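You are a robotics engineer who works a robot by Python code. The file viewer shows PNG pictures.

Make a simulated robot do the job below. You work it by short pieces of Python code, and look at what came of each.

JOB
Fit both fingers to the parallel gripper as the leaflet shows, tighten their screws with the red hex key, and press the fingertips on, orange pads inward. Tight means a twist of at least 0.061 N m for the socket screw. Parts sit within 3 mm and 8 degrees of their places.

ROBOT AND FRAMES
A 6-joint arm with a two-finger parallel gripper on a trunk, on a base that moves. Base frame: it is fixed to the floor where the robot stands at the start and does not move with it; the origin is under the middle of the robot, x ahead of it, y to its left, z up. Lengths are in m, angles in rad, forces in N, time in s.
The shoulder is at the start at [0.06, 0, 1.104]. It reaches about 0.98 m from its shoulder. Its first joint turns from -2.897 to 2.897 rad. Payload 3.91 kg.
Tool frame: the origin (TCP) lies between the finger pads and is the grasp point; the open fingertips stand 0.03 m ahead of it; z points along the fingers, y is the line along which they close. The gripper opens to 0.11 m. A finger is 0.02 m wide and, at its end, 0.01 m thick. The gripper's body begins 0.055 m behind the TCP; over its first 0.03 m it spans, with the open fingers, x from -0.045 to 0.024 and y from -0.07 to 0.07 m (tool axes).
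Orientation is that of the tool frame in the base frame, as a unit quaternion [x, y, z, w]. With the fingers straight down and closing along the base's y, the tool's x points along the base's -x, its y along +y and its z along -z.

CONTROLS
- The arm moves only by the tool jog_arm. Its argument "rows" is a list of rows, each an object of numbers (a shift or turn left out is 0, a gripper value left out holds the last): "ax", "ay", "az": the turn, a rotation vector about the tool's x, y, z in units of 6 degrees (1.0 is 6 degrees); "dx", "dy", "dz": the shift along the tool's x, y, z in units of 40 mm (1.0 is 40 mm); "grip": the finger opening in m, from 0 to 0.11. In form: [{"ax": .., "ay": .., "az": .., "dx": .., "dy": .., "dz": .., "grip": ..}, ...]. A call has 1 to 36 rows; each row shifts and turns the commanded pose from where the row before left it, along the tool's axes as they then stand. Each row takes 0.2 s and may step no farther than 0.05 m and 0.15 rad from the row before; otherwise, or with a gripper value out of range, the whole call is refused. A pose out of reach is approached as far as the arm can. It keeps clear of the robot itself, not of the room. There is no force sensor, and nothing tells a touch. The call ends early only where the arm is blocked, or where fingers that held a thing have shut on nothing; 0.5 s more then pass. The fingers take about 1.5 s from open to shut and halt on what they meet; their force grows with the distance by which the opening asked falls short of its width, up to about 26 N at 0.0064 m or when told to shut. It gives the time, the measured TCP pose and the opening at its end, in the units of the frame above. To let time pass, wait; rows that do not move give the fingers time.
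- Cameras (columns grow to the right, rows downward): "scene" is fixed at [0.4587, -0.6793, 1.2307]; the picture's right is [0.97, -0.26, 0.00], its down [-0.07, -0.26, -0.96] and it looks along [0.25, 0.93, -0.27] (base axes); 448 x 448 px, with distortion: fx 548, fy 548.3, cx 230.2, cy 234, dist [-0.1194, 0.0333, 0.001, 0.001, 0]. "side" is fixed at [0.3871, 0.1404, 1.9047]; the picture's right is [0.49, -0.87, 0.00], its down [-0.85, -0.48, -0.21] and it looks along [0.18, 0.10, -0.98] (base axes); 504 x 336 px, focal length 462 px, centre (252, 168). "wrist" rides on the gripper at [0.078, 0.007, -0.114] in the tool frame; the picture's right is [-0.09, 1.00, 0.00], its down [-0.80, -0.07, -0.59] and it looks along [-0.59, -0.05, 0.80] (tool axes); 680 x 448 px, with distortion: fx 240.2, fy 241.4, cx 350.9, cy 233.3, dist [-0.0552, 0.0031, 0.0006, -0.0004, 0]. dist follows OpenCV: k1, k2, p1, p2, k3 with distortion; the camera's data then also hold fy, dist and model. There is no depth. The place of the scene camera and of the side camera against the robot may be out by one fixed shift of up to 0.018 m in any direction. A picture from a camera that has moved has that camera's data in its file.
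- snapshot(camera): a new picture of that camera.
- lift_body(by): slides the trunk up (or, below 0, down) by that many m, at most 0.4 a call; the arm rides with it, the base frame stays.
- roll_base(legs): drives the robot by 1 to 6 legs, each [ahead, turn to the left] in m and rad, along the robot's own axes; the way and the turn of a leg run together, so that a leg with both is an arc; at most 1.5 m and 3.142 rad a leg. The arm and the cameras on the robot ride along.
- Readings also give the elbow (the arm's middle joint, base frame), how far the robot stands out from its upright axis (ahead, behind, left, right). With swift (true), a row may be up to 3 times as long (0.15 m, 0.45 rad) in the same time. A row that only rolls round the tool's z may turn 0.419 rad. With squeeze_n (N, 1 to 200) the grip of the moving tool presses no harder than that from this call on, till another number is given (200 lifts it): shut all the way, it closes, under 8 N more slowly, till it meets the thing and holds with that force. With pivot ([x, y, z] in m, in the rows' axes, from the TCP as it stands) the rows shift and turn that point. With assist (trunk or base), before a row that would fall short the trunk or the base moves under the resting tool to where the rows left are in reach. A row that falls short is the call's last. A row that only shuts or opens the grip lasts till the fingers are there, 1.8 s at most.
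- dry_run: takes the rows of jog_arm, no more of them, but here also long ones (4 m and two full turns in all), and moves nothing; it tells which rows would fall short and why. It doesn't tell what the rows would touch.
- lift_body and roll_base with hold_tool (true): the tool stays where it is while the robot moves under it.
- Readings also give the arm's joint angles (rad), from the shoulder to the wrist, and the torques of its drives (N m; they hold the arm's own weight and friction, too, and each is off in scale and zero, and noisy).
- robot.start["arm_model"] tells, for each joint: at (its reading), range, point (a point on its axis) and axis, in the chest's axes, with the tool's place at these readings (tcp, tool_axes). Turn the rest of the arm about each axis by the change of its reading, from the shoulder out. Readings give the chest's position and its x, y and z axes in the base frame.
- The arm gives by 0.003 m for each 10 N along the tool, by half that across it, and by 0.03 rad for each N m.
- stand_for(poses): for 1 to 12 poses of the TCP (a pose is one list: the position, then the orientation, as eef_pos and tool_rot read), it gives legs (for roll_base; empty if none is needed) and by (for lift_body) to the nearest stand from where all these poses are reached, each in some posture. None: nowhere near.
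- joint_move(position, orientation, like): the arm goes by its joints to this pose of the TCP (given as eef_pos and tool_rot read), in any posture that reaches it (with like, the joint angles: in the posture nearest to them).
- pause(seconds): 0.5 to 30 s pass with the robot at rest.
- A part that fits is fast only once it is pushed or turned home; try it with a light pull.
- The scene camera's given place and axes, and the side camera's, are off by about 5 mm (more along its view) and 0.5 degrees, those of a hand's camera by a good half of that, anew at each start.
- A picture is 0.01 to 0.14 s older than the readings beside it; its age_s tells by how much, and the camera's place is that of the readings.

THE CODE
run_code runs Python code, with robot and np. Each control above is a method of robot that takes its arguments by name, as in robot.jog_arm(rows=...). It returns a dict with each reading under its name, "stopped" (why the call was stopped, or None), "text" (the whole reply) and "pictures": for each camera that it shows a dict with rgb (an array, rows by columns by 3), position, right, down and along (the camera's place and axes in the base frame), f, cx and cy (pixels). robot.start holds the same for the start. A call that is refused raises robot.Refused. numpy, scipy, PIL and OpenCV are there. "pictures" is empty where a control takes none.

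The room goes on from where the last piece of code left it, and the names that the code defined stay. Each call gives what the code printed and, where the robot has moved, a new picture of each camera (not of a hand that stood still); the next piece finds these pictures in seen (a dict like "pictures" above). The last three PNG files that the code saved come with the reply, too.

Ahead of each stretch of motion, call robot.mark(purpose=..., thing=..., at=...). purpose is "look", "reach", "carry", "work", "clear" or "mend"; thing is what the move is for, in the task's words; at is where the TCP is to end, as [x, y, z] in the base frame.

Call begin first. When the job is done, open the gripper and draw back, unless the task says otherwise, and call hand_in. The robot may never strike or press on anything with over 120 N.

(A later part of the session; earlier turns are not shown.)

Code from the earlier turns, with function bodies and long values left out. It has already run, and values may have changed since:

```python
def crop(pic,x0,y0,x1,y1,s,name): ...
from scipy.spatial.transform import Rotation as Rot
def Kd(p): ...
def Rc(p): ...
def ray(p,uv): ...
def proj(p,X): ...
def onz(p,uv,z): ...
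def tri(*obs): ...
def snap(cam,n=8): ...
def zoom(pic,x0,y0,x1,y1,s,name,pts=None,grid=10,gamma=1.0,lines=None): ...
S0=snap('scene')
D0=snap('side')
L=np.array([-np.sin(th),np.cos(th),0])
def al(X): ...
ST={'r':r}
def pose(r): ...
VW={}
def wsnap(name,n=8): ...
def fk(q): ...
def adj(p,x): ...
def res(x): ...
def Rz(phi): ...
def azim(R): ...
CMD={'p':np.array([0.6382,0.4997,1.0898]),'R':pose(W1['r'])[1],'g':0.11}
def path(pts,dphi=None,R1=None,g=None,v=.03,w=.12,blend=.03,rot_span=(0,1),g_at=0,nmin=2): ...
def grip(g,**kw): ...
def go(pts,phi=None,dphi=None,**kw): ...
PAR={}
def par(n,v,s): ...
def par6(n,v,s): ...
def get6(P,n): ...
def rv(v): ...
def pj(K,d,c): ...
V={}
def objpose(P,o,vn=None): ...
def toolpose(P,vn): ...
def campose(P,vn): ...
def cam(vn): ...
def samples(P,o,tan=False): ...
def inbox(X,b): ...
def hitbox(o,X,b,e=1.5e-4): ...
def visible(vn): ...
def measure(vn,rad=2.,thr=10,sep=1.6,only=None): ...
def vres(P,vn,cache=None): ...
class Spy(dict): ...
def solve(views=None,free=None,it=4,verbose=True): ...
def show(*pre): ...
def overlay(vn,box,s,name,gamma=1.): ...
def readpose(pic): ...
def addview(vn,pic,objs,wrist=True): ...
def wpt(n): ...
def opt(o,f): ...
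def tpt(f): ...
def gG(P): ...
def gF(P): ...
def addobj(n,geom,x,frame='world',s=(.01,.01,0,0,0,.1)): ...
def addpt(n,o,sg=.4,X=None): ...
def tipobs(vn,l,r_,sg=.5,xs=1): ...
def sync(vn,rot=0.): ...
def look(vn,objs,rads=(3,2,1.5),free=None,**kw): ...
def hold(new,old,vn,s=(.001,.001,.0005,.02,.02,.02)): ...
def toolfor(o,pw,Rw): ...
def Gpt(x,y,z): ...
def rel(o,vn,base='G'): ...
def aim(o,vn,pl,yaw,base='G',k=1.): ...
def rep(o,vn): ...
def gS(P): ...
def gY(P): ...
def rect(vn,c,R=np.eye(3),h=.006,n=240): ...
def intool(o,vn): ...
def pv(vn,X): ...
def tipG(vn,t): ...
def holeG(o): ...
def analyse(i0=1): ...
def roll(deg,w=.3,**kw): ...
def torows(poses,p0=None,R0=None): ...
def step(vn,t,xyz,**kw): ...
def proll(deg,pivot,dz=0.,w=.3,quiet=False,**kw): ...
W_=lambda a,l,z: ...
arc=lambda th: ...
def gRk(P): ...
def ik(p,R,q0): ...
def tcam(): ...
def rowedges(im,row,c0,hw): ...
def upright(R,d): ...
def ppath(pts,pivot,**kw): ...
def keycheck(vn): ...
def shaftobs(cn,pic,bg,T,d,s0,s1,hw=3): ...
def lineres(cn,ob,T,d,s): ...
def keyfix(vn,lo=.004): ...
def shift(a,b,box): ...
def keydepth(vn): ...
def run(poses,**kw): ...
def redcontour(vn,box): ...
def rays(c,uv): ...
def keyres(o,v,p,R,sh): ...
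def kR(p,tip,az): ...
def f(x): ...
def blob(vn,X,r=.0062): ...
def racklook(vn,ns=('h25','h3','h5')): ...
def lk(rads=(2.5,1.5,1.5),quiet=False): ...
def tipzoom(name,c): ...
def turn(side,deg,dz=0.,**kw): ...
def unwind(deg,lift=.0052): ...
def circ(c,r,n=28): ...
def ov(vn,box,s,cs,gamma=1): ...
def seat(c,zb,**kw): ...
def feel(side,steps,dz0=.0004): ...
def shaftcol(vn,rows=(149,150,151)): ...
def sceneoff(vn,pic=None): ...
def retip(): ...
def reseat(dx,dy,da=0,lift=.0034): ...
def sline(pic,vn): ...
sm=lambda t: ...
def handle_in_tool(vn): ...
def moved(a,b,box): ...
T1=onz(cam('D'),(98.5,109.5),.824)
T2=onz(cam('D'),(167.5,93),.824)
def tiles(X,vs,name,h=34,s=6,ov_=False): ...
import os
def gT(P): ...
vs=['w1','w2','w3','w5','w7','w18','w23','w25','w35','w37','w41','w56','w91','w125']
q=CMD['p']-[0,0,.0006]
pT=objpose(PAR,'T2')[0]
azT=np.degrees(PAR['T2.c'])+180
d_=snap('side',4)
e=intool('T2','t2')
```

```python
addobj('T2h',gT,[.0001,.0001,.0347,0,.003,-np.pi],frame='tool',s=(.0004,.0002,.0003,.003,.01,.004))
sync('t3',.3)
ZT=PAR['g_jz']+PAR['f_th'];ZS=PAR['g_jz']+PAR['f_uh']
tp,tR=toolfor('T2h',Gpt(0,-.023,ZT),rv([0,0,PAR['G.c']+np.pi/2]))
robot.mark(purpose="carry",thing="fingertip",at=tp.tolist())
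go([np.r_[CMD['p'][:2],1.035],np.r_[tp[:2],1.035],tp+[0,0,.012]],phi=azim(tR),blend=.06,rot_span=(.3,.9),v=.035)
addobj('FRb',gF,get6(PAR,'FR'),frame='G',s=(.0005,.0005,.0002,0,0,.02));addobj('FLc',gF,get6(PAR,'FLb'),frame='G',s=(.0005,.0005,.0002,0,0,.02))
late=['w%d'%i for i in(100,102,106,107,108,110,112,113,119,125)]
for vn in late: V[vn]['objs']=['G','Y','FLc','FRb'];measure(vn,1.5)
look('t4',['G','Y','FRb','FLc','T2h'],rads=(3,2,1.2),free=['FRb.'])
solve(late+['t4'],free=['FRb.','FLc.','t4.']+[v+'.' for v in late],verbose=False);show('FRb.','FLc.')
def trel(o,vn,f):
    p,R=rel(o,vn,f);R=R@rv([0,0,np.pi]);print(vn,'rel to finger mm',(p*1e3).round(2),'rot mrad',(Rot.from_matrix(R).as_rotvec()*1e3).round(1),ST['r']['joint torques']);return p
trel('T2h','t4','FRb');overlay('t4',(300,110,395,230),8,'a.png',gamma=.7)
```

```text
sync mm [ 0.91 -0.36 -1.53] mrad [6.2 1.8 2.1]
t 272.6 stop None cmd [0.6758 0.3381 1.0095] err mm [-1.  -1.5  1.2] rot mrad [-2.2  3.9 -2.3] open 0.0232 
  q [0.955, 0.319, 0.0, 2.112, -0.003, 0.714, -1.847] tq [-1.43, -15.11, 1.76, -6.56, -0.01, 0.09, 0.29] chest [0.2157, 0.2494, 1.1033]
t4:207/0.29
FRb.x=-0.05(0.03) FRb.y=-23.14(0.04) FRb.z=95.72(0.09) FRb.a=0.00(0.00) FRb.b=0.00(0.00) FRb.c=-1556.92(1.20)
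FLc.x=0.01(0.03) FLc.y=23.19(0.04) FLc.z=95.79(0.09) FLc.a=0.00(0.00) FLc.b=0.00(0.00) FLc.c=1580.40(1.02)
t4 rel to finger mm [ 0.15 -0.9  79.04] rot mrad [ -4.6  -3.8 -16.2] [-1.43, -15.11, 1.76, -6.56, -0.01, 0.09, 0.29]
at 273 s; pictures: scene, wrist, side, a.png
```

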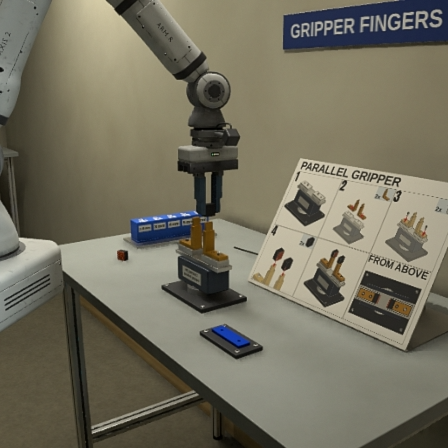

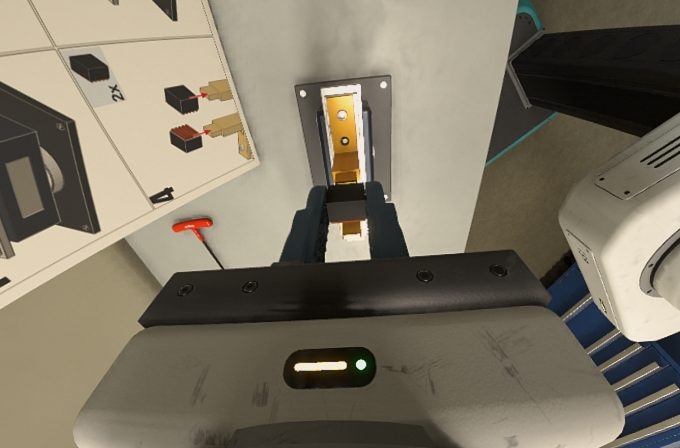

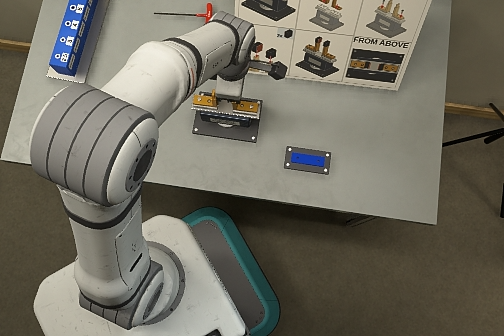

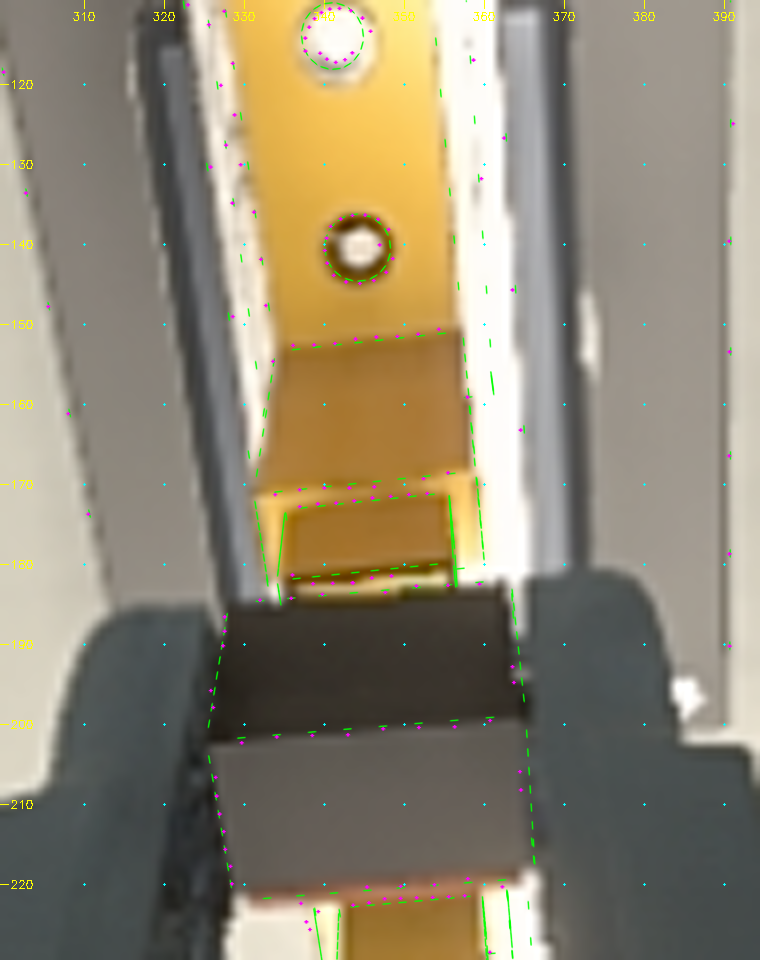

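```python
NT=[5]
def tl(o,f,extra=()):
    vn='t%d'%NT[0];NT[0]+=1;addview(vn,wsnap(vn,5),['G','Y','FRb','FLc',o,*extra]);V[vn]['cmd']=(CMD['p'].copy(),CMD['R'].copy())
    for rad in(2.5,1.5,1.2): measure(vn,rad=rad);solve([vn],free=[vn+'.'],it=3,verbose=False)
    ST['v']=vn;ST['t']=trel(o,vn,f);return ST['t']
def tstep(f,z,gain=.85,**kw):
    t=ST['t'];fR=objpose(PAR,f)[1];return go([CMD['p']+fR@np.array([-gain*t[0],-gain*t[1],z-t[2]])],quiet=True,**kw)
ST['t']=rel('T2h','t4','FRb')[0]
tstep('FRb',.0678,dphi=.8,v=.006);t=tl('T2h','FRb')
if np.abs(t[:2]).max()>.0007: tstep('FRb',.0668,.7);t=tl('T2h','FRb')
overlay(ST['v'],(300,150,395,230),8,'a.png',gamma=.7)
```

```text
t5 rel to finger mm [-0.44  0.16 67.45] rot mrad [-6.2 -3.6  1.8] [-1.17, -14.99, 1.92, -6.74, 0.03, 0.12, 0.3]
at 273 s; pictures: scene, wrist, side, a.png
```

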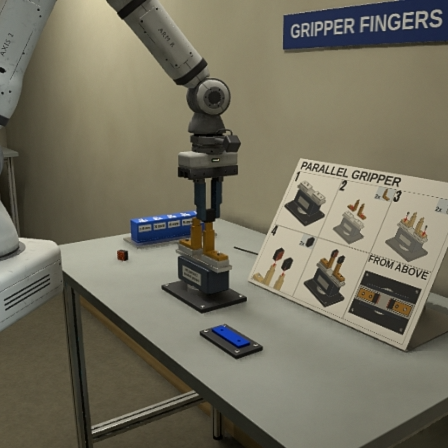

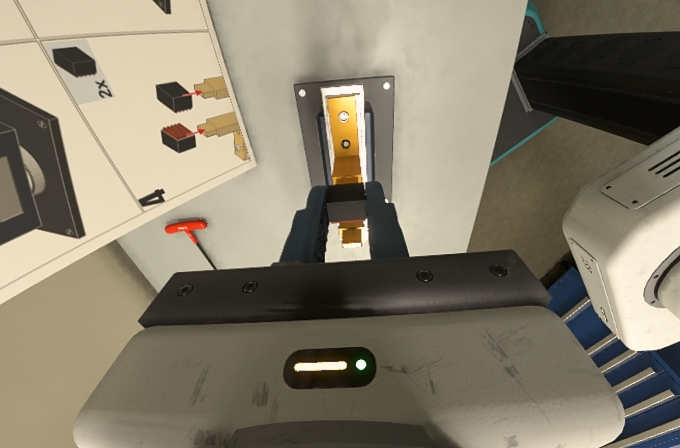

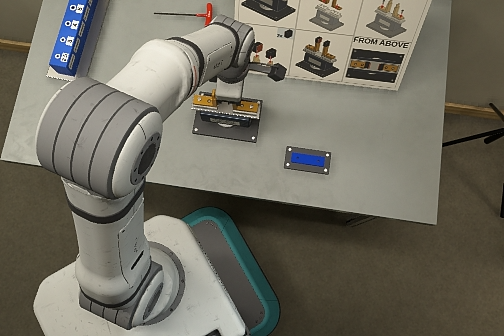

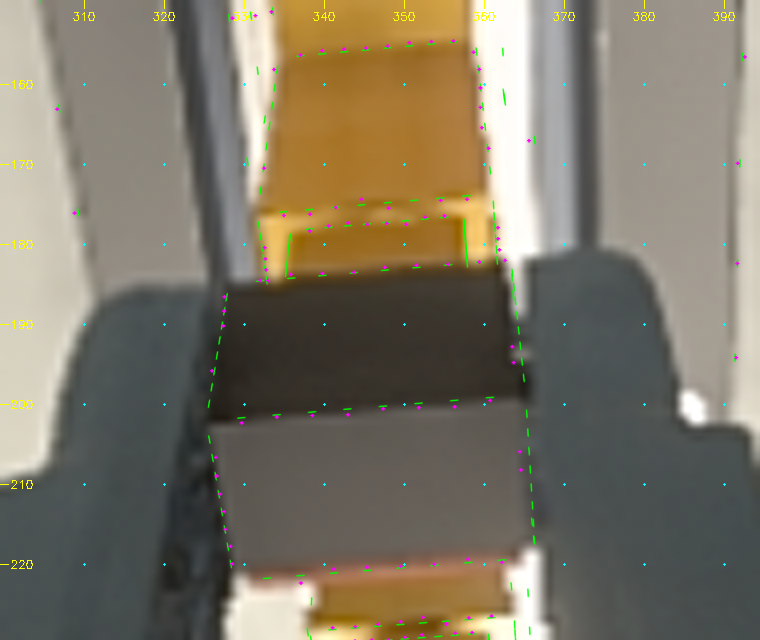

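```python
robot.mark(purpose="work",thing="fingertip",at=(tp-[0,0,.016]).tolist())
tstep('FRb',.0615,v=.003);t=tl('T2h','FRb')
if t[2]<.0635:
    tstep('FRb',.0485,.4,v=.005);t=tl('T2h','FRb')
overlay(ST['v'],(300,150,395,230),8,'a.png',gamma=.7);zoom(snap('scene'),180,195,235,255,14,'b.png',gamma=.7)
```

```text
t6 rel to finger mm [-0.2  -0.34 62.59] rot mrad [-4.8 -3.9  2. ] [-1.21, -14.07, 1.94, -6.31, -0.13, 0.25, 0.24]
t7 rel to finger mm [-0.17 -0.33 50.53] rot mrad [-0.7 -5.7  1.3] [-0.77, -11.78, 1.76, -4.88, 0.02, -0.1, 0.27]
at 275 s; pictures: scene, wrist, side, a.png, b.png
```

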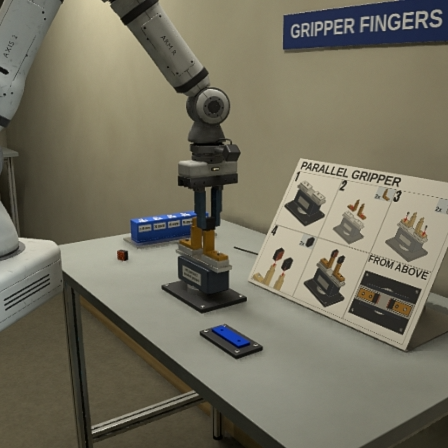

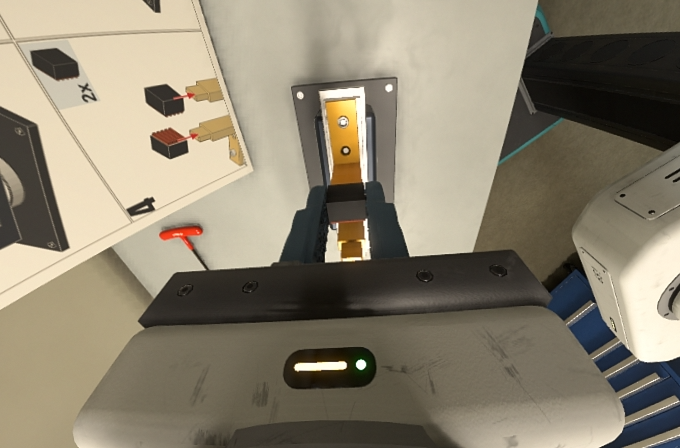

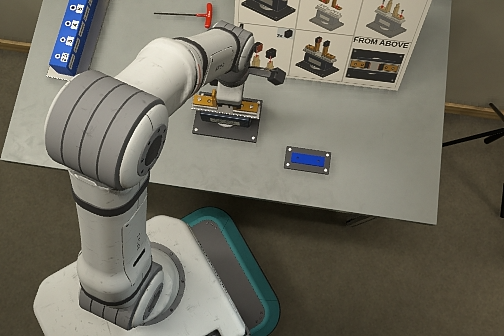

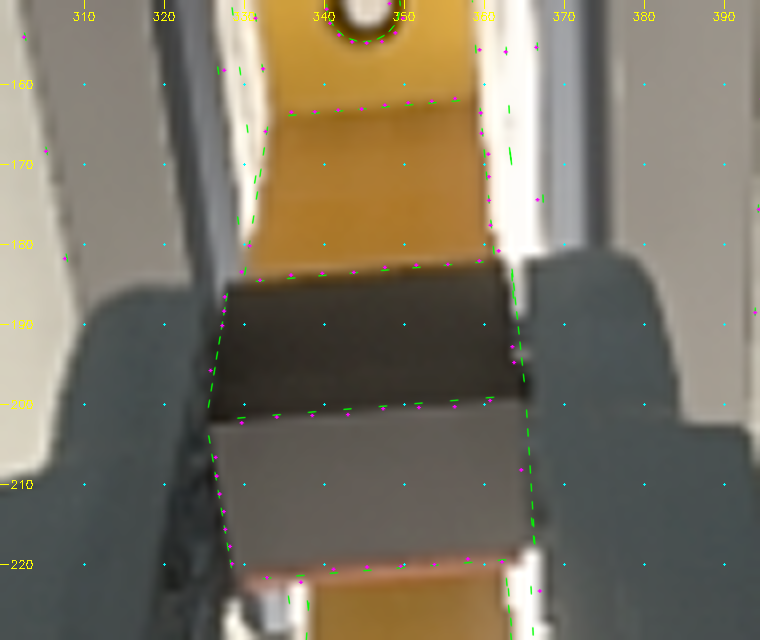

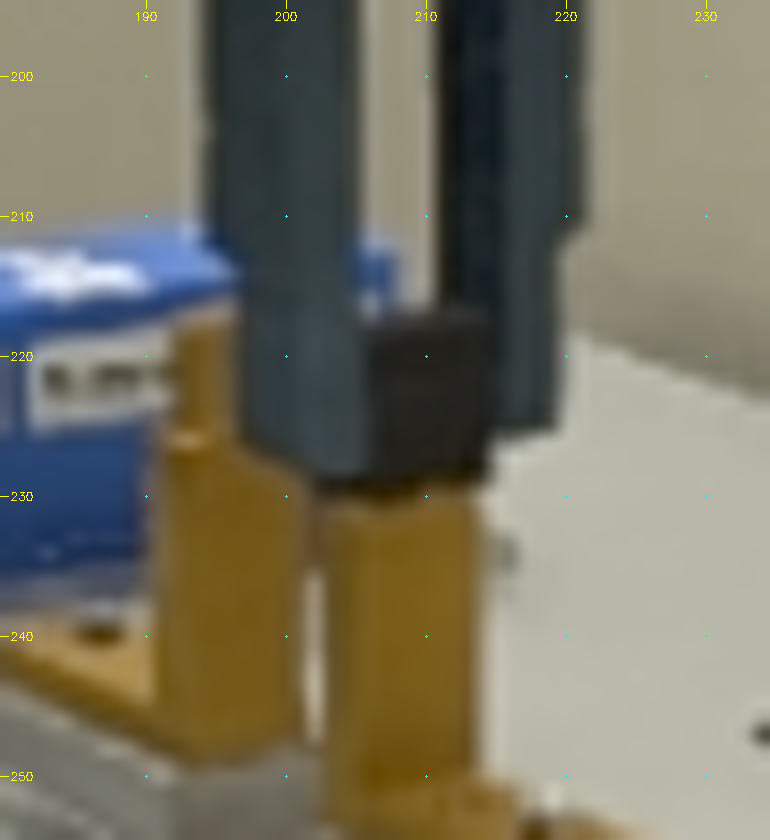

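```python
go([CMD['p']-[0,0,.004]],v=.002,quiet=True);t=tl('T2h','FRb')
def inhand(o,vn):
    hold('tmp',o,vn,s=(.0002,.0002,.003,.002,.005,.003));v=V[vn];old=(v['objs'],v['edges']);v['objs']=['tmp'];
    for rad in(2.5,1.5): measure(vn,rad);solve([vn],free=['tmp.'],verbose=False)
    v['objs'],v['edges']=old;return (get6(PAR,'tmp')[:3]*1e3).round(2)
print(inhand('T2h','t5'),inhand('T2h',ST['v']))
```

```text
t8 rel to finger mm [-0.09 -0.22 50.08] rot mrad [-0.4 -4.8  0.9] [-0.45, -8.22, 1.74, -3.15, 0.03, -0.16, 0.17]
[-0.01  0.03 35.09] [-0.01  0.01 35.1 ]
at 276 s; pictures: scene, wrist, side
```

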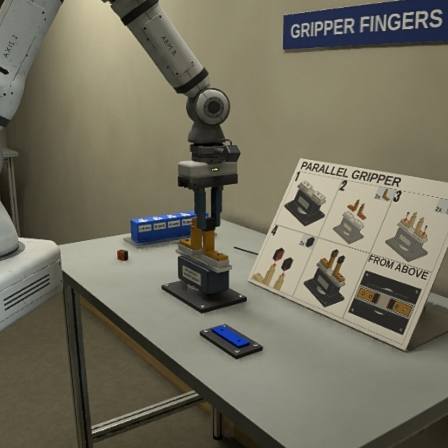

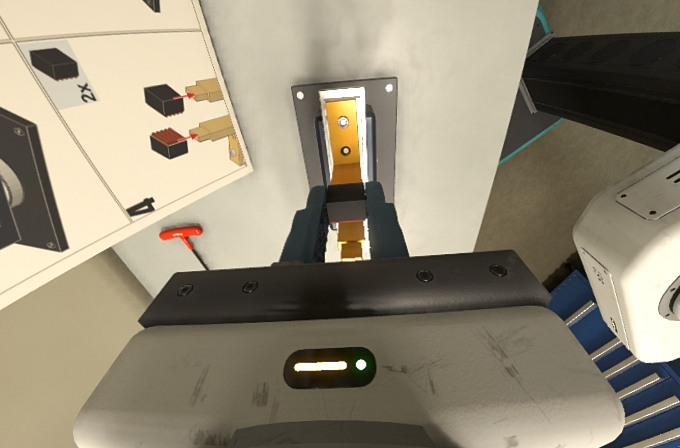

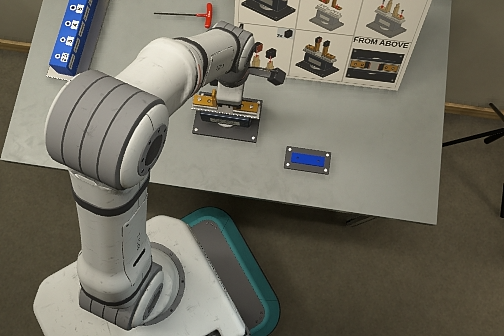

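```python
go([CMD['p']+[0,0,.0062]],v=.003,quiet=True);t=tl('T2h','FRb');print(inhand('T2h',ST['v']),(toolpose(PAR,ST['v'])[0]-CMD['p'])*1e3,(toolpose(PAR,'t5')[0]-V['t5']['cmd'][0])*1e3)
```

```text
t9 rel to finger mm [-0.08 -0.25 50.11] rot mrad [-1.4 -4.1  0.6] [-0.95, -15.69, 2.01, -6.3, -0.02, 0.3, 0.24]
[-0.01  0.   35.08] [-1.1072  0.0016  1.3664] [-0.5258  0.1058  0.8656]
at 277 s; pictures: scene, wrist, side
```

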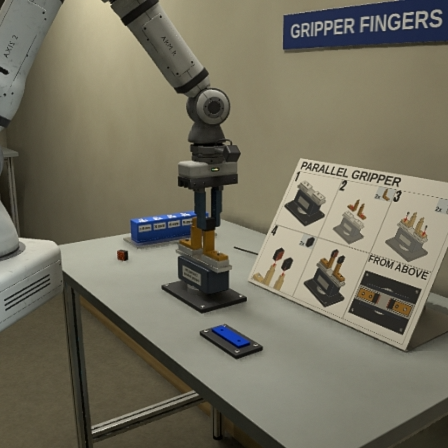

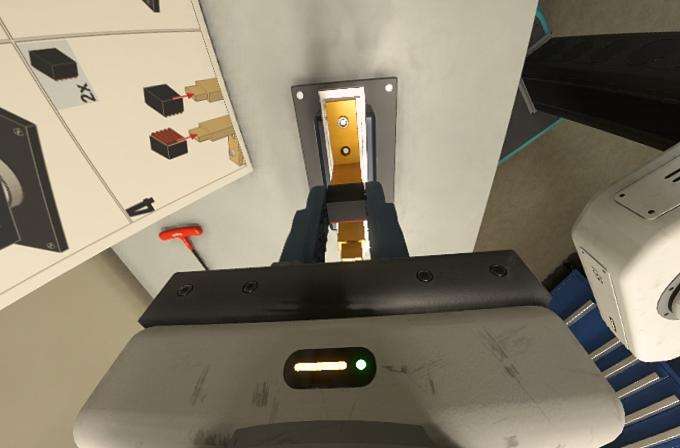

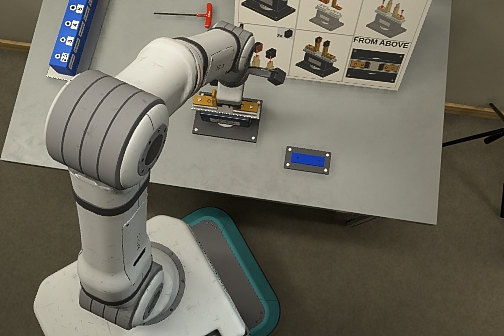

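```python
go([CMD['p']+[0,0,.0016]],v=.003,quiet=True);t=tl('T2h','FRb');print(inhand('T2h',ST['v']),(toolpose(PAR,ST['v'])[0]-CMD['p'])*1e3)
```

```text
t10 rel to finger mm [-0.05 -0.18 50.22] rot mrad [-3.4 -3.6  1.1] [-0.34, -17.56, 1.84, -8.85, -0.05, -0.15, 0.22]
[-0.    0.01 35.1 ] [-0.9539  0.0126 -0.1267]
at 278 s; pictures: scene, wrist, side
```

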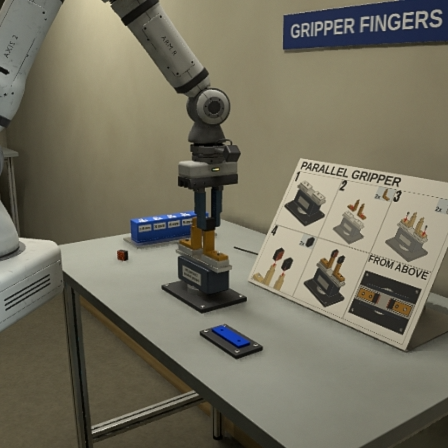

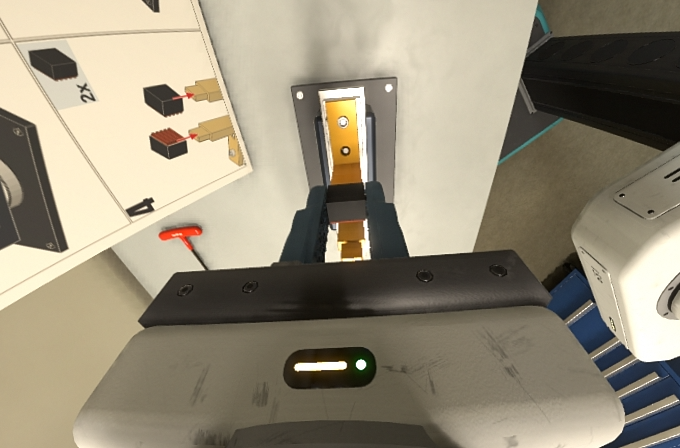

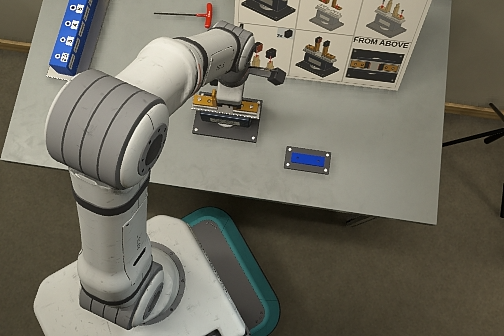

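```python
robot.mark(purpose="clear",thing="fingertip",at=(CMD['p']+[0,0,.04]).tolist())
q=CMD['p']-[0,0,.002];run([(q,CMD['R'],None),(q,CMD['R'],.042)],quiet=True)
CMD['p']=CMD['p']+[-.0008,0,.001]
addobj('TR',gT,[0,0,.0498,0,0,np.pi],frame='FRb',s=(.001,.001,.002,.01,.01,.02))
pT=objpose(PAR,'T1')[0];azT=np.degrees(PAR['T1.c'])%360
robot.mark(purpose="reach",thing="fingertip",at=(pT+[0,0,.036]).tolist())
go([np.r_[CMD['p'][:2],1.035],Gpt(-.02,.14,0)+[0,0,.23],pT+[0,0,.15],pT+[0,0,.066]],phi=azT,blend=.03,rot_span=(.15,.85),v=.035)
look('u1',['G','FLc','FRb','T1'],rads=(3,2,1.2));sync('u1',.3);print(intool('T1','u1'));show('u1.')
overlay('u1',(300,140,400,220),9,'a.png',gamma=.7)
```

```text
t 282.5 stop None cmd [0.5214 0.6391 0.8672] err mm [ 0.8 -0.5 -0.3] rot mrad [-2.6  1.1 -2.1] open 0.0419 
  q [0.152, 0.634, 0.0, 2.14, -0.002, 0.37, 0.119] tq [-0.48, -18.53, 1.91, -4.62, 0.09, 0.18, 0.19] chest [0.217, 0.2495, 1.1038]
u1:77/0.16
sync mm [-0.13  0.51  0.36] mrad [-3.5  1.8 -2.2]
[ 0.     -0.0004  0.0664]
u1.x=-0.70(0.12) u1.y=0.53(0.11) u1.z=0.58(0.21) u1.a=-0.91(0.86) u1.b=-0.10(0.83) u1.c=0.12(0.49)
at 282 s; pictures: scene, wrist, side, a.png
```

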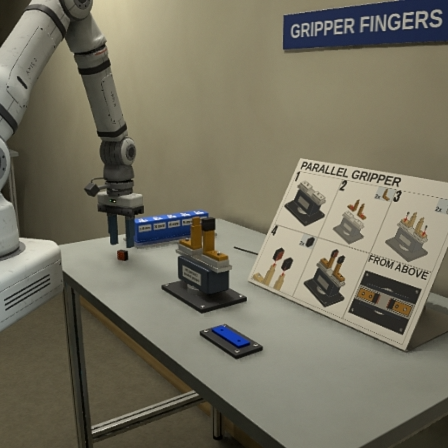

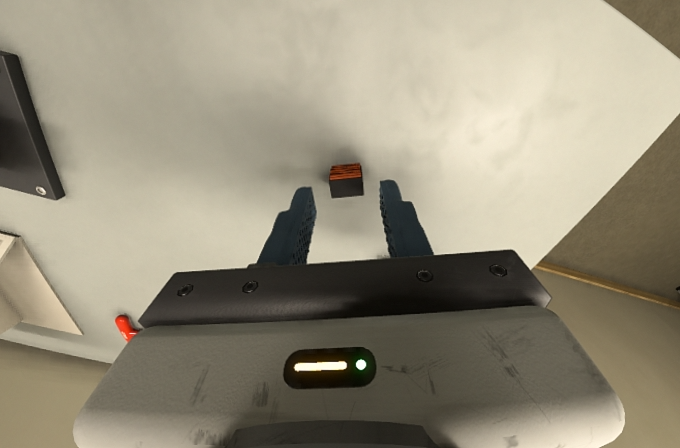

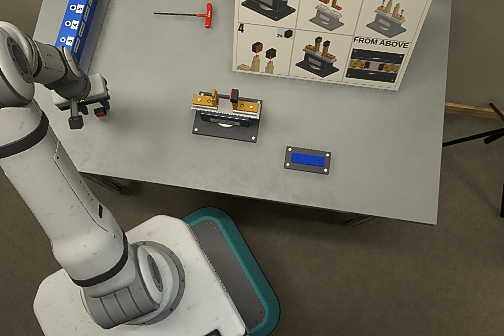

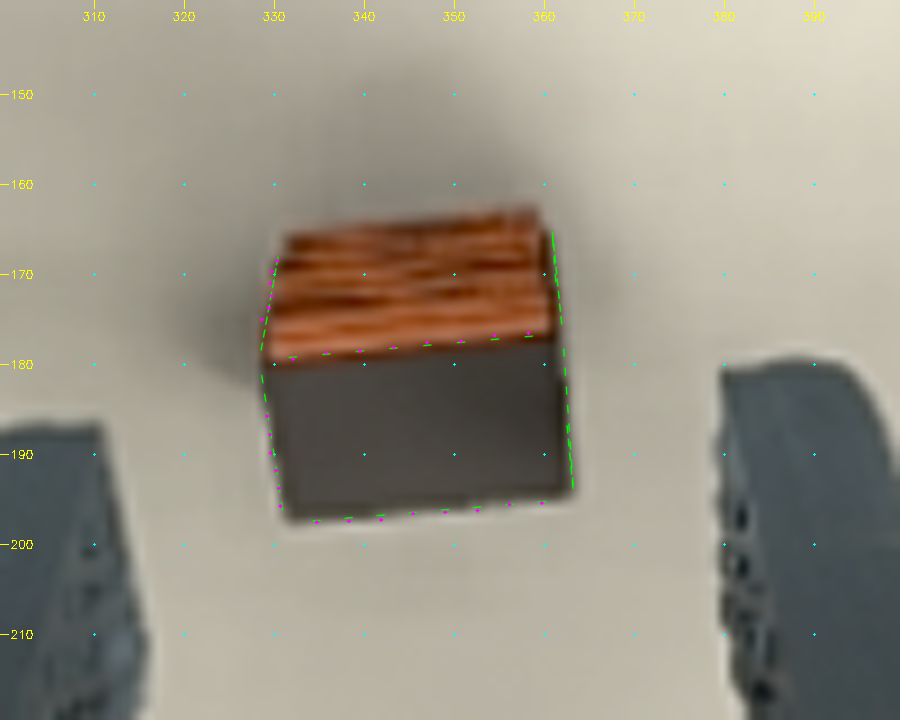

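```python
go([pT+[0,0,.036]],phi=azT,v=.012)
look('u2',['G','T1'],rads=(3,2,1.2));e=intool('T1','u2');print(e)
if abs(e[1])<.002 and abs(e[0])<.002:
    grip(0.)
    addobj('T1b',gT,get6(PAR,'T1'),s=(.001,.001,.0001,.004,.004,.02))
    look('u3',['G','T1b'],free=['T1b.'],rads=(2,1.5,1.2));hold('T1h','T1b','u3');show('T1h.')
    overlay('u3',(305,165,390,230),11,'a.png',gamma=.6)
```

```text
t 283.5 stop None cmd [0.5214 0.6391 0.8372] err mm [-0.2 -0.9 -1.4] rot mrad [-4.5  0.3 -2.1] open 0.0419 
  q [0.154, 0.705, 0.0, 2.133, -0.002, 0.305, 0.117] tq [-0.7, -19.04, 1.92, -4.26, 0.05, 0.09, 0.2] chest [0.217, 0.2496, 1.1038]
u2:56/0.14
[-0.0008  0.0005  0.0359]
t 284.3 stop None cmd [0.5214 0.6391 0.8372] err mm [ 0.  -0.7 -1.5] rot mrad [-2.6  1.1 -2.1] open 0.0228 
  q [0.154, 0.707, 0.0, 2.133, -0.002, 0.305, 0.117] tq [-0.63, -18.75, 1.96, -4.39, -0.05, 0.2, 0.33] chest [0.217, 0.2496, 1.1037]
u3:54/0.18
T1h.x=-0.54(0.00) T1h.y=0.13(0.00) T1h.z=35.54(0.00) T1h.a=-3.08(0.00) T1h.b=-5.30(0.00) T1h.c=-2.99(0.00)
at 284 s; pictures: scene, wrist, side, a.png
```

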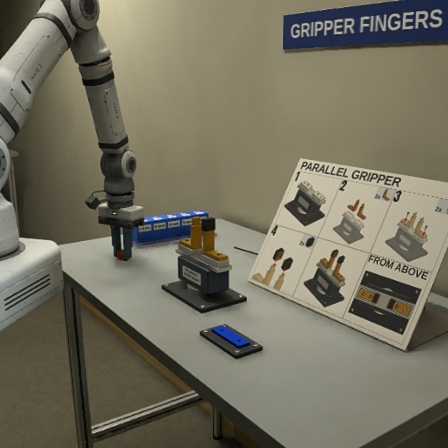

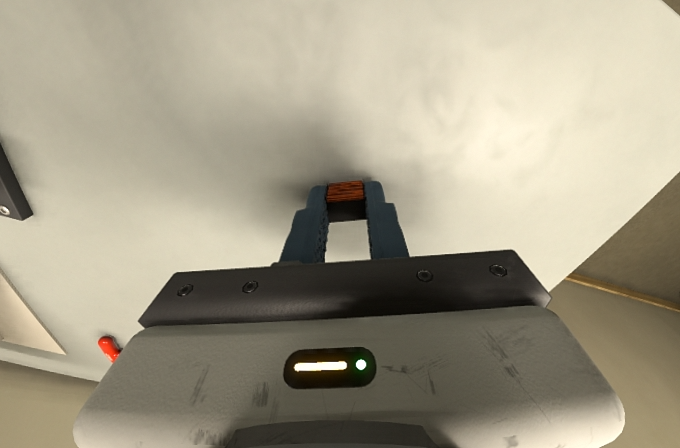

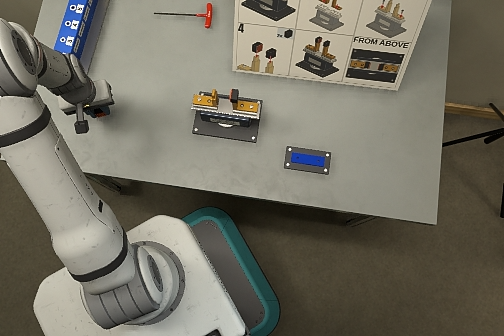

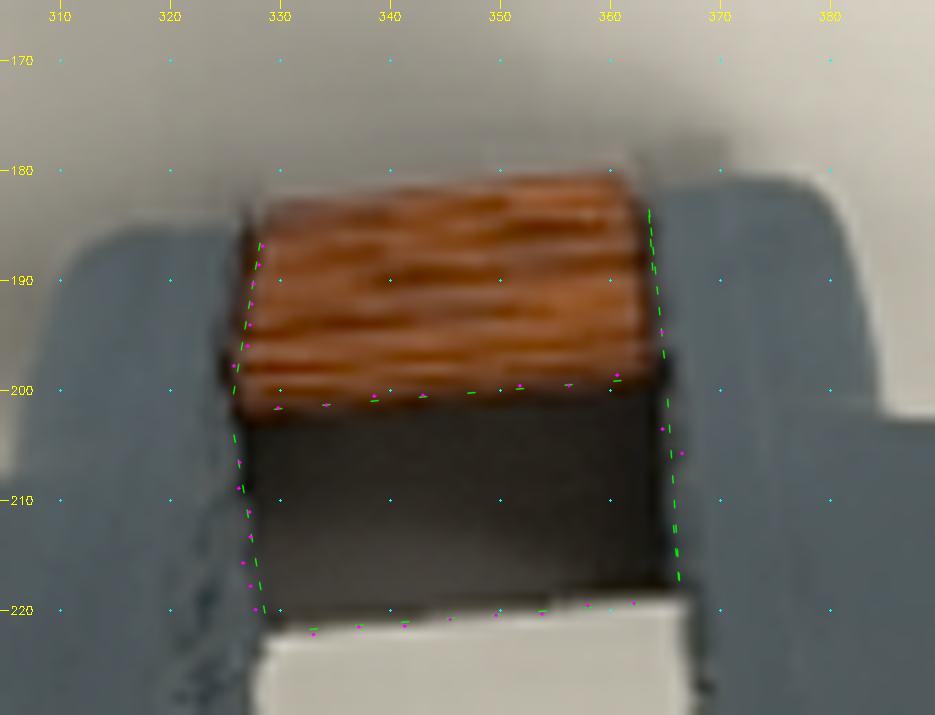

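```python
addobj('T1h',gT,[-.0005,.0001,.0353,0,-.003,0],frame='tool',s=(.0004,.0002,.0003,.003,.01,.004))
sync('u3',.3)
fp,fR=objpose(PAR,'FLc');tp,tR=toolfor('T1h',fp+[0,0,PAR['f_th']],fR@rv([0,0,np.pi]))
robot.mark(purpose="carry",thing="fingertip",at=tp.tolist())
go([np.r_[CMD['p'][:2],1.0],np.r_[tp[:2],1.04],tp+[0,0,.012]],phi=azim(tR),blend=.07,rot_span=(.15,.9),v=.035)
t=tl('T1h','FLc',['TR']);overlay(ST['v'],(290,70,400,230),6,'a.png',gamma=.7)
if np.abs(t[:2]).max()<.0025:
    tstep('FLc',.0678,v=.006);t=tl('T1h','FLc',['TR'])
    if np.abs(t[:2]).max()>.0007: tstep('FLc',.0668,.7);t=tl('T1h','FLc',['TR'])
    overlay(ST['v'],(290,70,400,230),6,'b.png',gamma=.7)
```

```text
sync mm [ 0.57 -0.89 -0.45] mrad [-3.5  1.6 -2.5]
t 288.0 stop None cmd [0.6595 0.3809 1.01  ] err mm [ 0.2 -0.6 -1.5] rot mrad [ 1.7 -1.1 -0.3] open 0.0231 
  q [0.853, 0.305, 0.0, 2.147, 0.003, 0.689, -1.761] tq [-1.16, -15.16, 1.82, -7.12, -0.03, 0.08, 0.29] chest [0.2171, 0.2495, 1.1038]
t11 rel to finger mm [-0.69 -0.54 76.12] rot mrad [-2.1 -5.   0.7] [-1.16, -15.16, 1.82, -7.12, -0.03, 0.08, 0.29]
t12 rel to finger mm [ 0.94 -0.27 68.11] rot mrad [-1.8 -5.5  0.6] [-0.61, -14.96, 1.64, -7.18, 0.08, 0.14, 0.18]
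t13 rel to finger mm [ 0.    0.24 66.97] rot mrad [-2.6 -5.2  0.1] [-1.04, -14.35, 1.89, -6.81, -0.04, 0.07, 0.28]
at 289 s; pictures: scene, wrist, side, a.png, b.png
```

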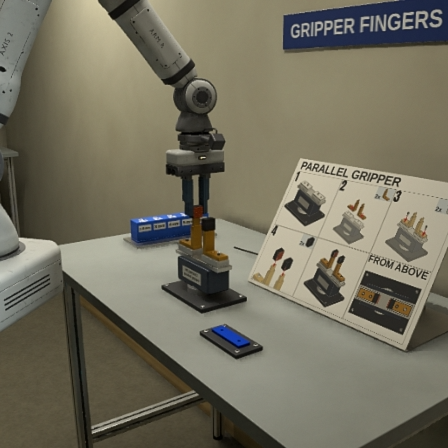

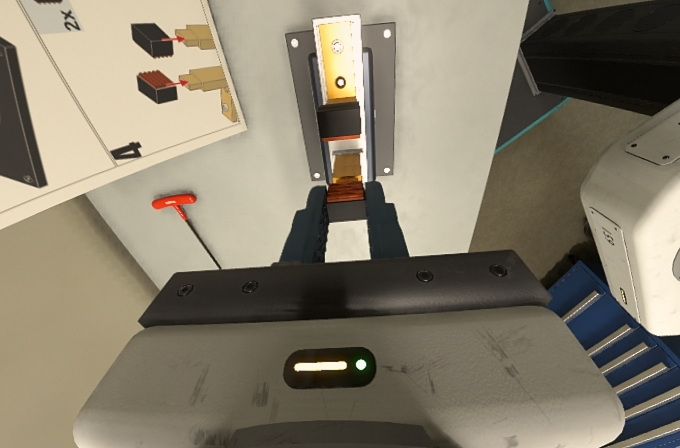

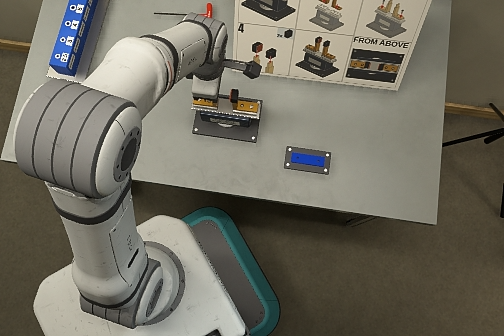

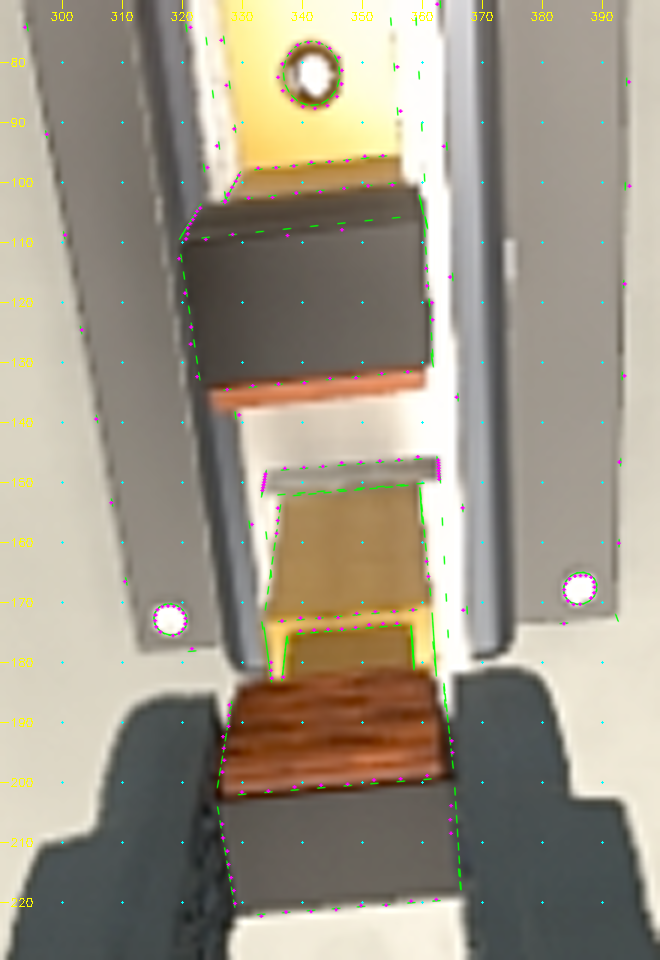

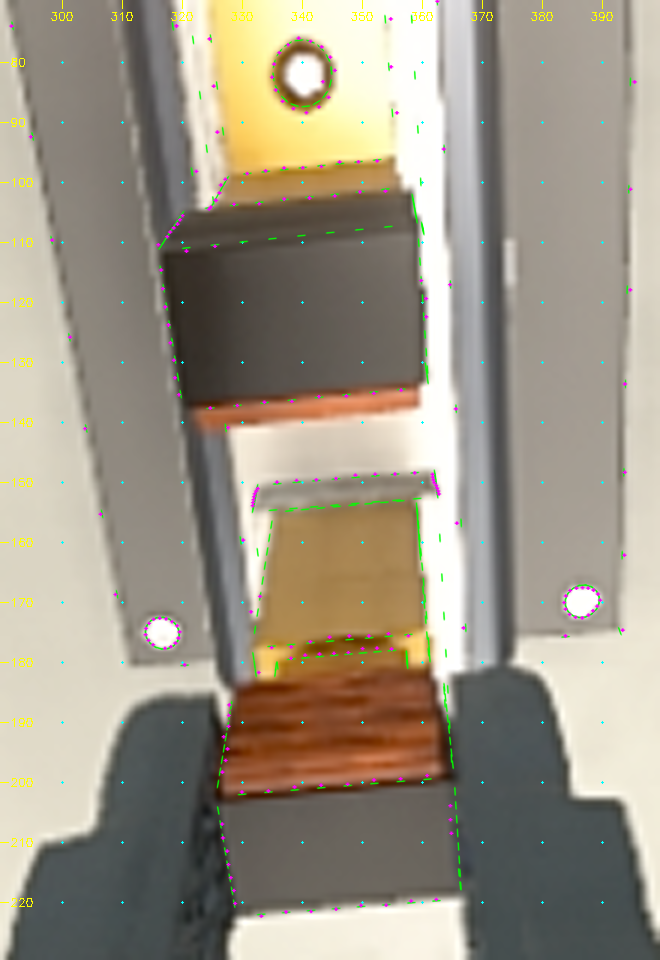

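```python
robot.mark(purpose="work",thing="fingertip",at=(tp-[0,0,.016]).tolist())
tstep('FLc',.0615,v=.003);t=tl('T1h','FLc',['TR'])
if t[2]<.0635:
    tstep('FLc',.0440,.4,v=.004);t=tl('T1h','FLc',['TR']);print(inhand('T1h','t13'),inhand('T1h',ST['v']),(toolpose(PAR,ST['v'])[0]-CMD['p'])*1e3,(toolpose(PAR,'t13')[0]-V['t13']['cmd'][0])*1e3)
zoom(snap('scene'),175,195,230,255,14,'b.png',gamma=.7)
```

```text
t14 rel to finger mm [-0.53  0.35 62.42] rot mrad [-1.6 -3.6  0.4] [-1.69, -14.09, 1.84, -6.87, 0.16, 0.21, 0.31]
t15 rel to finger mm [-0.56  0.32 50.61] rot mrad [-4.9 -3.9  0.9] [-0.59, -7.01, 1.88, -2.52, 0.1, -0.12, 0.2]
[-0.49  0.13 35.5 ] [-0.53  0.15 35.6 ] [ 0.1189 -0.8432  6.4808] [ 0.3274  0.0202 -1.0474]
at 292 s; pictures: scene, wrist, side, b.png
```

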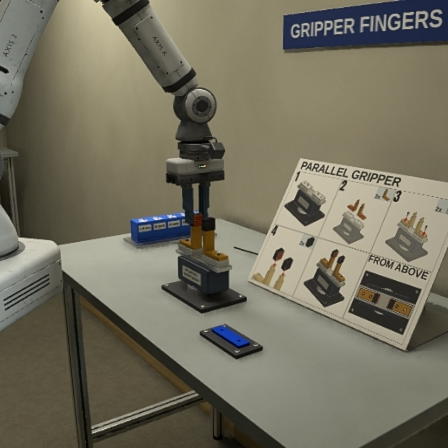

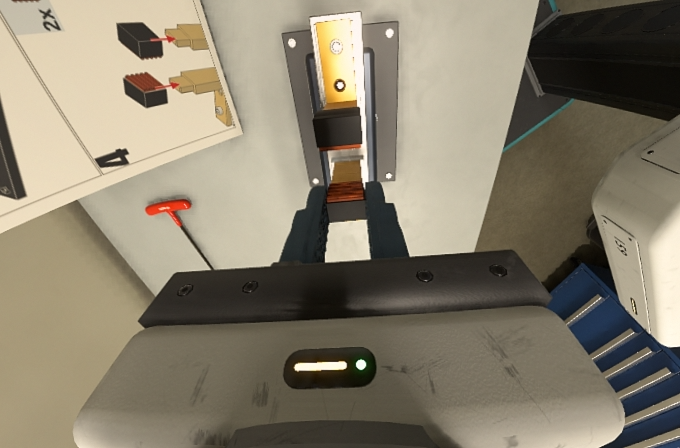

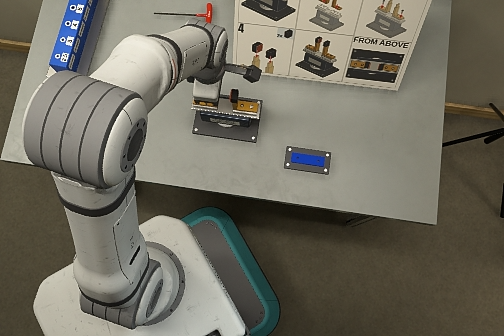

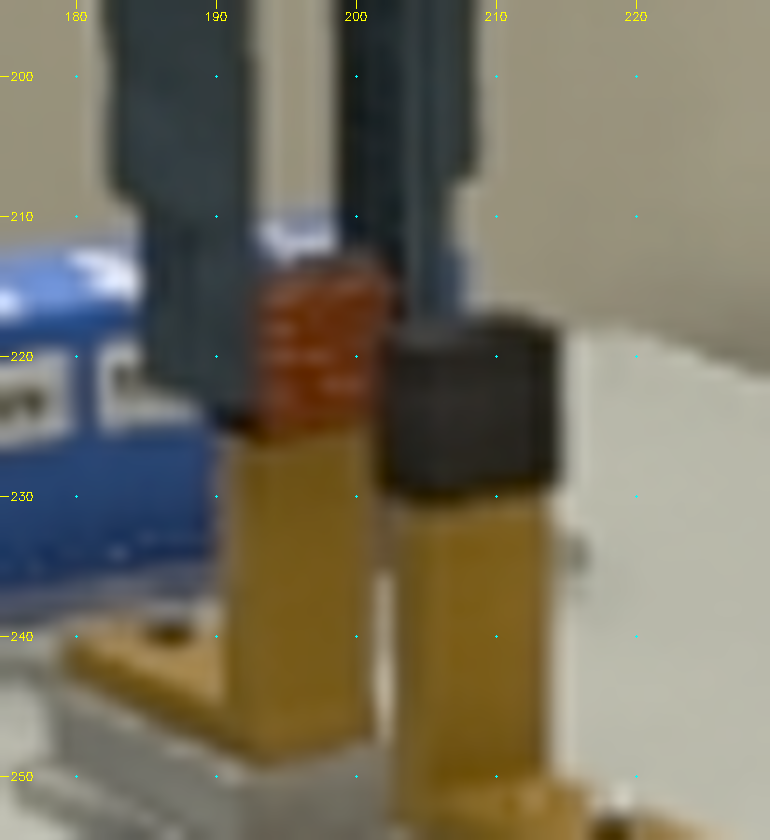

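```python
go([CMD['p']-[0,0,.0025]],v=.002,quiet=True);t=tl('T1h','FLc',['TR']);print(inhand('T1h',ST['v']))
pre_=(toolpose(PAR,ST['v'])[0]-CMD['p'])[2];print(pre_)
go([CMD['p']+[0,0,pre_+.0012]],v=.004,quiet=True);t=tl('T1h','FLc',['TR']);print(inhand('T1h',ST['v']))
```

```text
t16 rel to finger mm [-0.52  0.33 50.47] rot mrad [-4.8 -2.4  0.5] [-2.44, -4.52, 2.06, -1.05, 0.46, -0.09, 0.3]
[-0.51  0.11 35.62]
0.00883837667206766
t17 rel to finger mm [-0.49  0.35 50.5 ] rot mrad [-2.2 -3.5  0.1] [-2.73, -15.4, 1.83, -7.02, 0.56, 0.55, 0.21]
[-0.49  0.1  35.56]
at 293 s; pictures: scene, wrist, side
```

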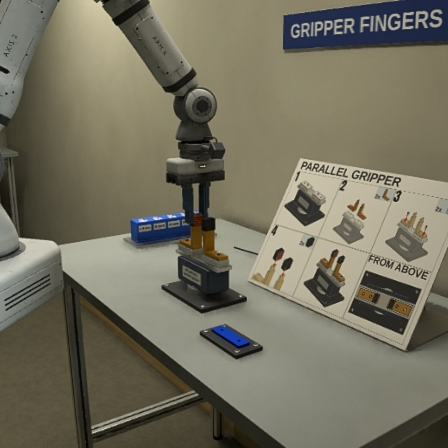

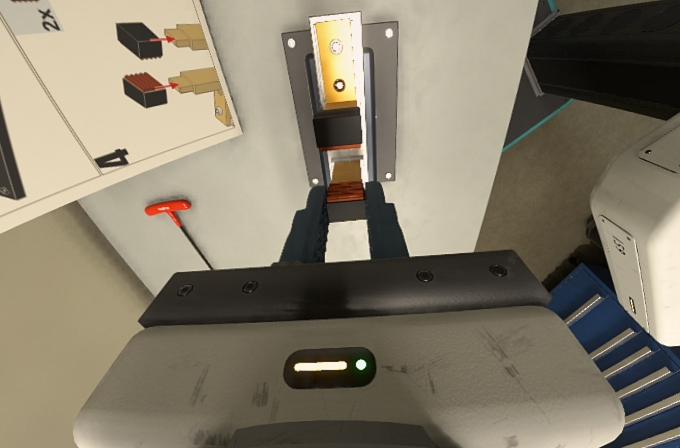

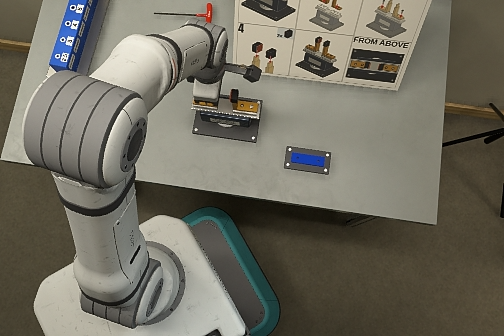

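```python
go([CMD['p']+[0,0,.0016]-.0005*L],v=.003,quiet=True);t=tl('T1h','FLc',['TR']);print(inhand('T1h',ST['v']))
```

```text
t18 rel to finger mm [-0.51  0.34 50.6 ] rot mrad [-0.2 -5.2  0.2] [-1.12, -18.66, 1.85, -8.41, 0.13, 0.31, 0.24]
[-0.49  0.15 35.49]
at 294 s; pictures: scene, wrist, side
```

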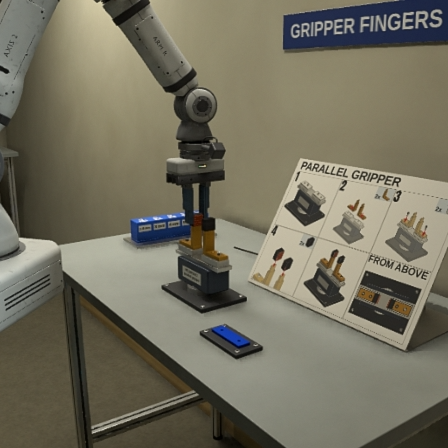

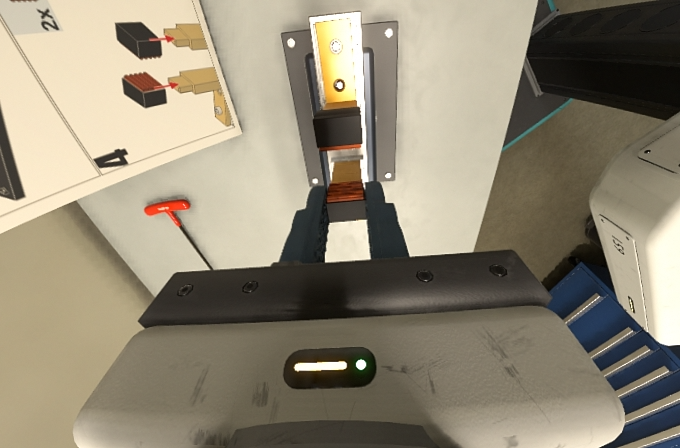

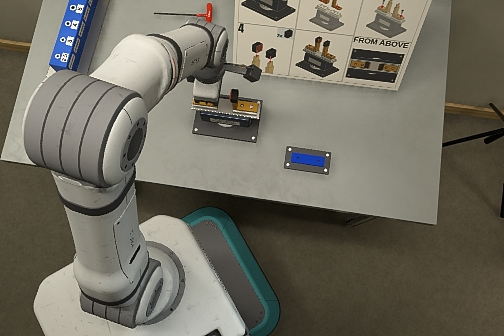

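```python
pe=Gpt(-.06,.12,0);pe[2]=1.09
robot.mark(purpose="clear",thing="fingertip",at=pe.tolist())
q=CMD['p']-[0,0,.002];run([(q,CMD['R'],None),(q,CMD['R'],.045)],quiet=True)
go([np.r_[CMD['p'][:2],1.06],pe],phi=235,blend=.04,rot_span=(.25,1),g=.11,v=.035)
addobj('TL',gT,[0,0,.0498,0,0,np.pi],frame='FLc',s=(.001,.001,.002,.01,.01,.02))
FIN=['G','Y','FRb','FLc','TR','TL']
look('end',FIN,rads=(3,2,1.2))
Sf,Df=snap('scene'),snap('side')
for n,pic,src_ in(('Sf',Sf,'S'),('Df',Df,'D')):
    addview(n,pic,FIN,False)
    for k in 'xyzabc': PAR[n+'.'+k]=PAR[src_+'.'+k]
for i in range(2):
    for n in('end','Sf','Df'): measure(n,1.2)
    solve(['end','Sf','Df'],free=['TR.','TL.','FRb.','FLc.','end.'])
show('FLc.','FRb.','TL.','TR.')
print('key',moved(D0,Df,(175,0,220,32)),'leaflet',moved(D0,Df,(260,5,420,85)),'tray',moved(D0,Df,(278,140,336,180)),'rack',moved(S0,Sf,(122,208,180,244)))
zoom(Sf,155,200,255,320,8,'a.png',grid=0);zoom(Df,140,0,340,180,5,'b.png',grid=0)
u=pv('end',Gpt(0,0,.12))[0];zoom(VW['end'],u[0]-110,u[1]-85,u[0]+110,u[1]+85,5,'c.png',grid=0)
```

```text
t 297.8 stop None cmd [0.5687 0.4502 1.09  ] err mm [-1.2  0.7 -2.3] rot mrad [-1.7 -5.4  3.2] open 0.11 
  q [0.604, 0.017, 0.0, 2.253, -0.003, 0.867, -0.524] tq [-0.59, -9.29, 1.86, -8.1, 0.06, 0.27, 0.17] chest [0.2163, 0.2515, 1.1038]
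end:408/0.19
end:409/0.15 Sf:335/0.19 Df:216/0.17
end:418/0.14 Sf:326/0.19 Df:202/0.16
FLc.x=0.23(0.15) FLc.y=23.40(0.12) FLc.z=95.93(0.16) FLc.a=0.00(0.00) FLc.b=0.00(0.00) FLc.c=1577.55(5.10)
FRb.x=0.12(0.12) FRb.y=-22.65(0.11) FRb.z=96.06(0.13) FRb.a=0.00(0.00) FRb.b=0.00(0.00) FRb.c=-1558.02(3.35)
TL.x=-0.28(0.20) TL.y=-0.08(0.24) TL.z=50.01(0.38) TL.a=-1.15(6.61) TL.b=0.33(7.26) TL.c=3167.64(10.25)
TR.x=0.04(0.24) TR.y=0.21(0.22) TR.z=50.03(0.38) TR.a=-4.10(6.26) TR.b=-5.38(7.95) TR.c=3137.67(9.48)
key [[1.0, 0.017000000923871994, -0.7699999809265137], [-0.017000000923871994, 1.0, 0.1850000023841858]] leaflet [[1.0, -0.0, 0.0020000000949949026], [0.0, 1.0, -0.0010000000474974513]] tray [[1.0, -0.0010000000474974513, -0.003000000026077032], [0.0010000000474974513, 1.0, -0.07699999958276749]] rack [[1.0, 0.0, -0.013000000268220901], [-0.0, 1.0, 0.01600000075995922]]
at 298 s; pictures: scene, wrist, side, a.png, b.png, c.png
```

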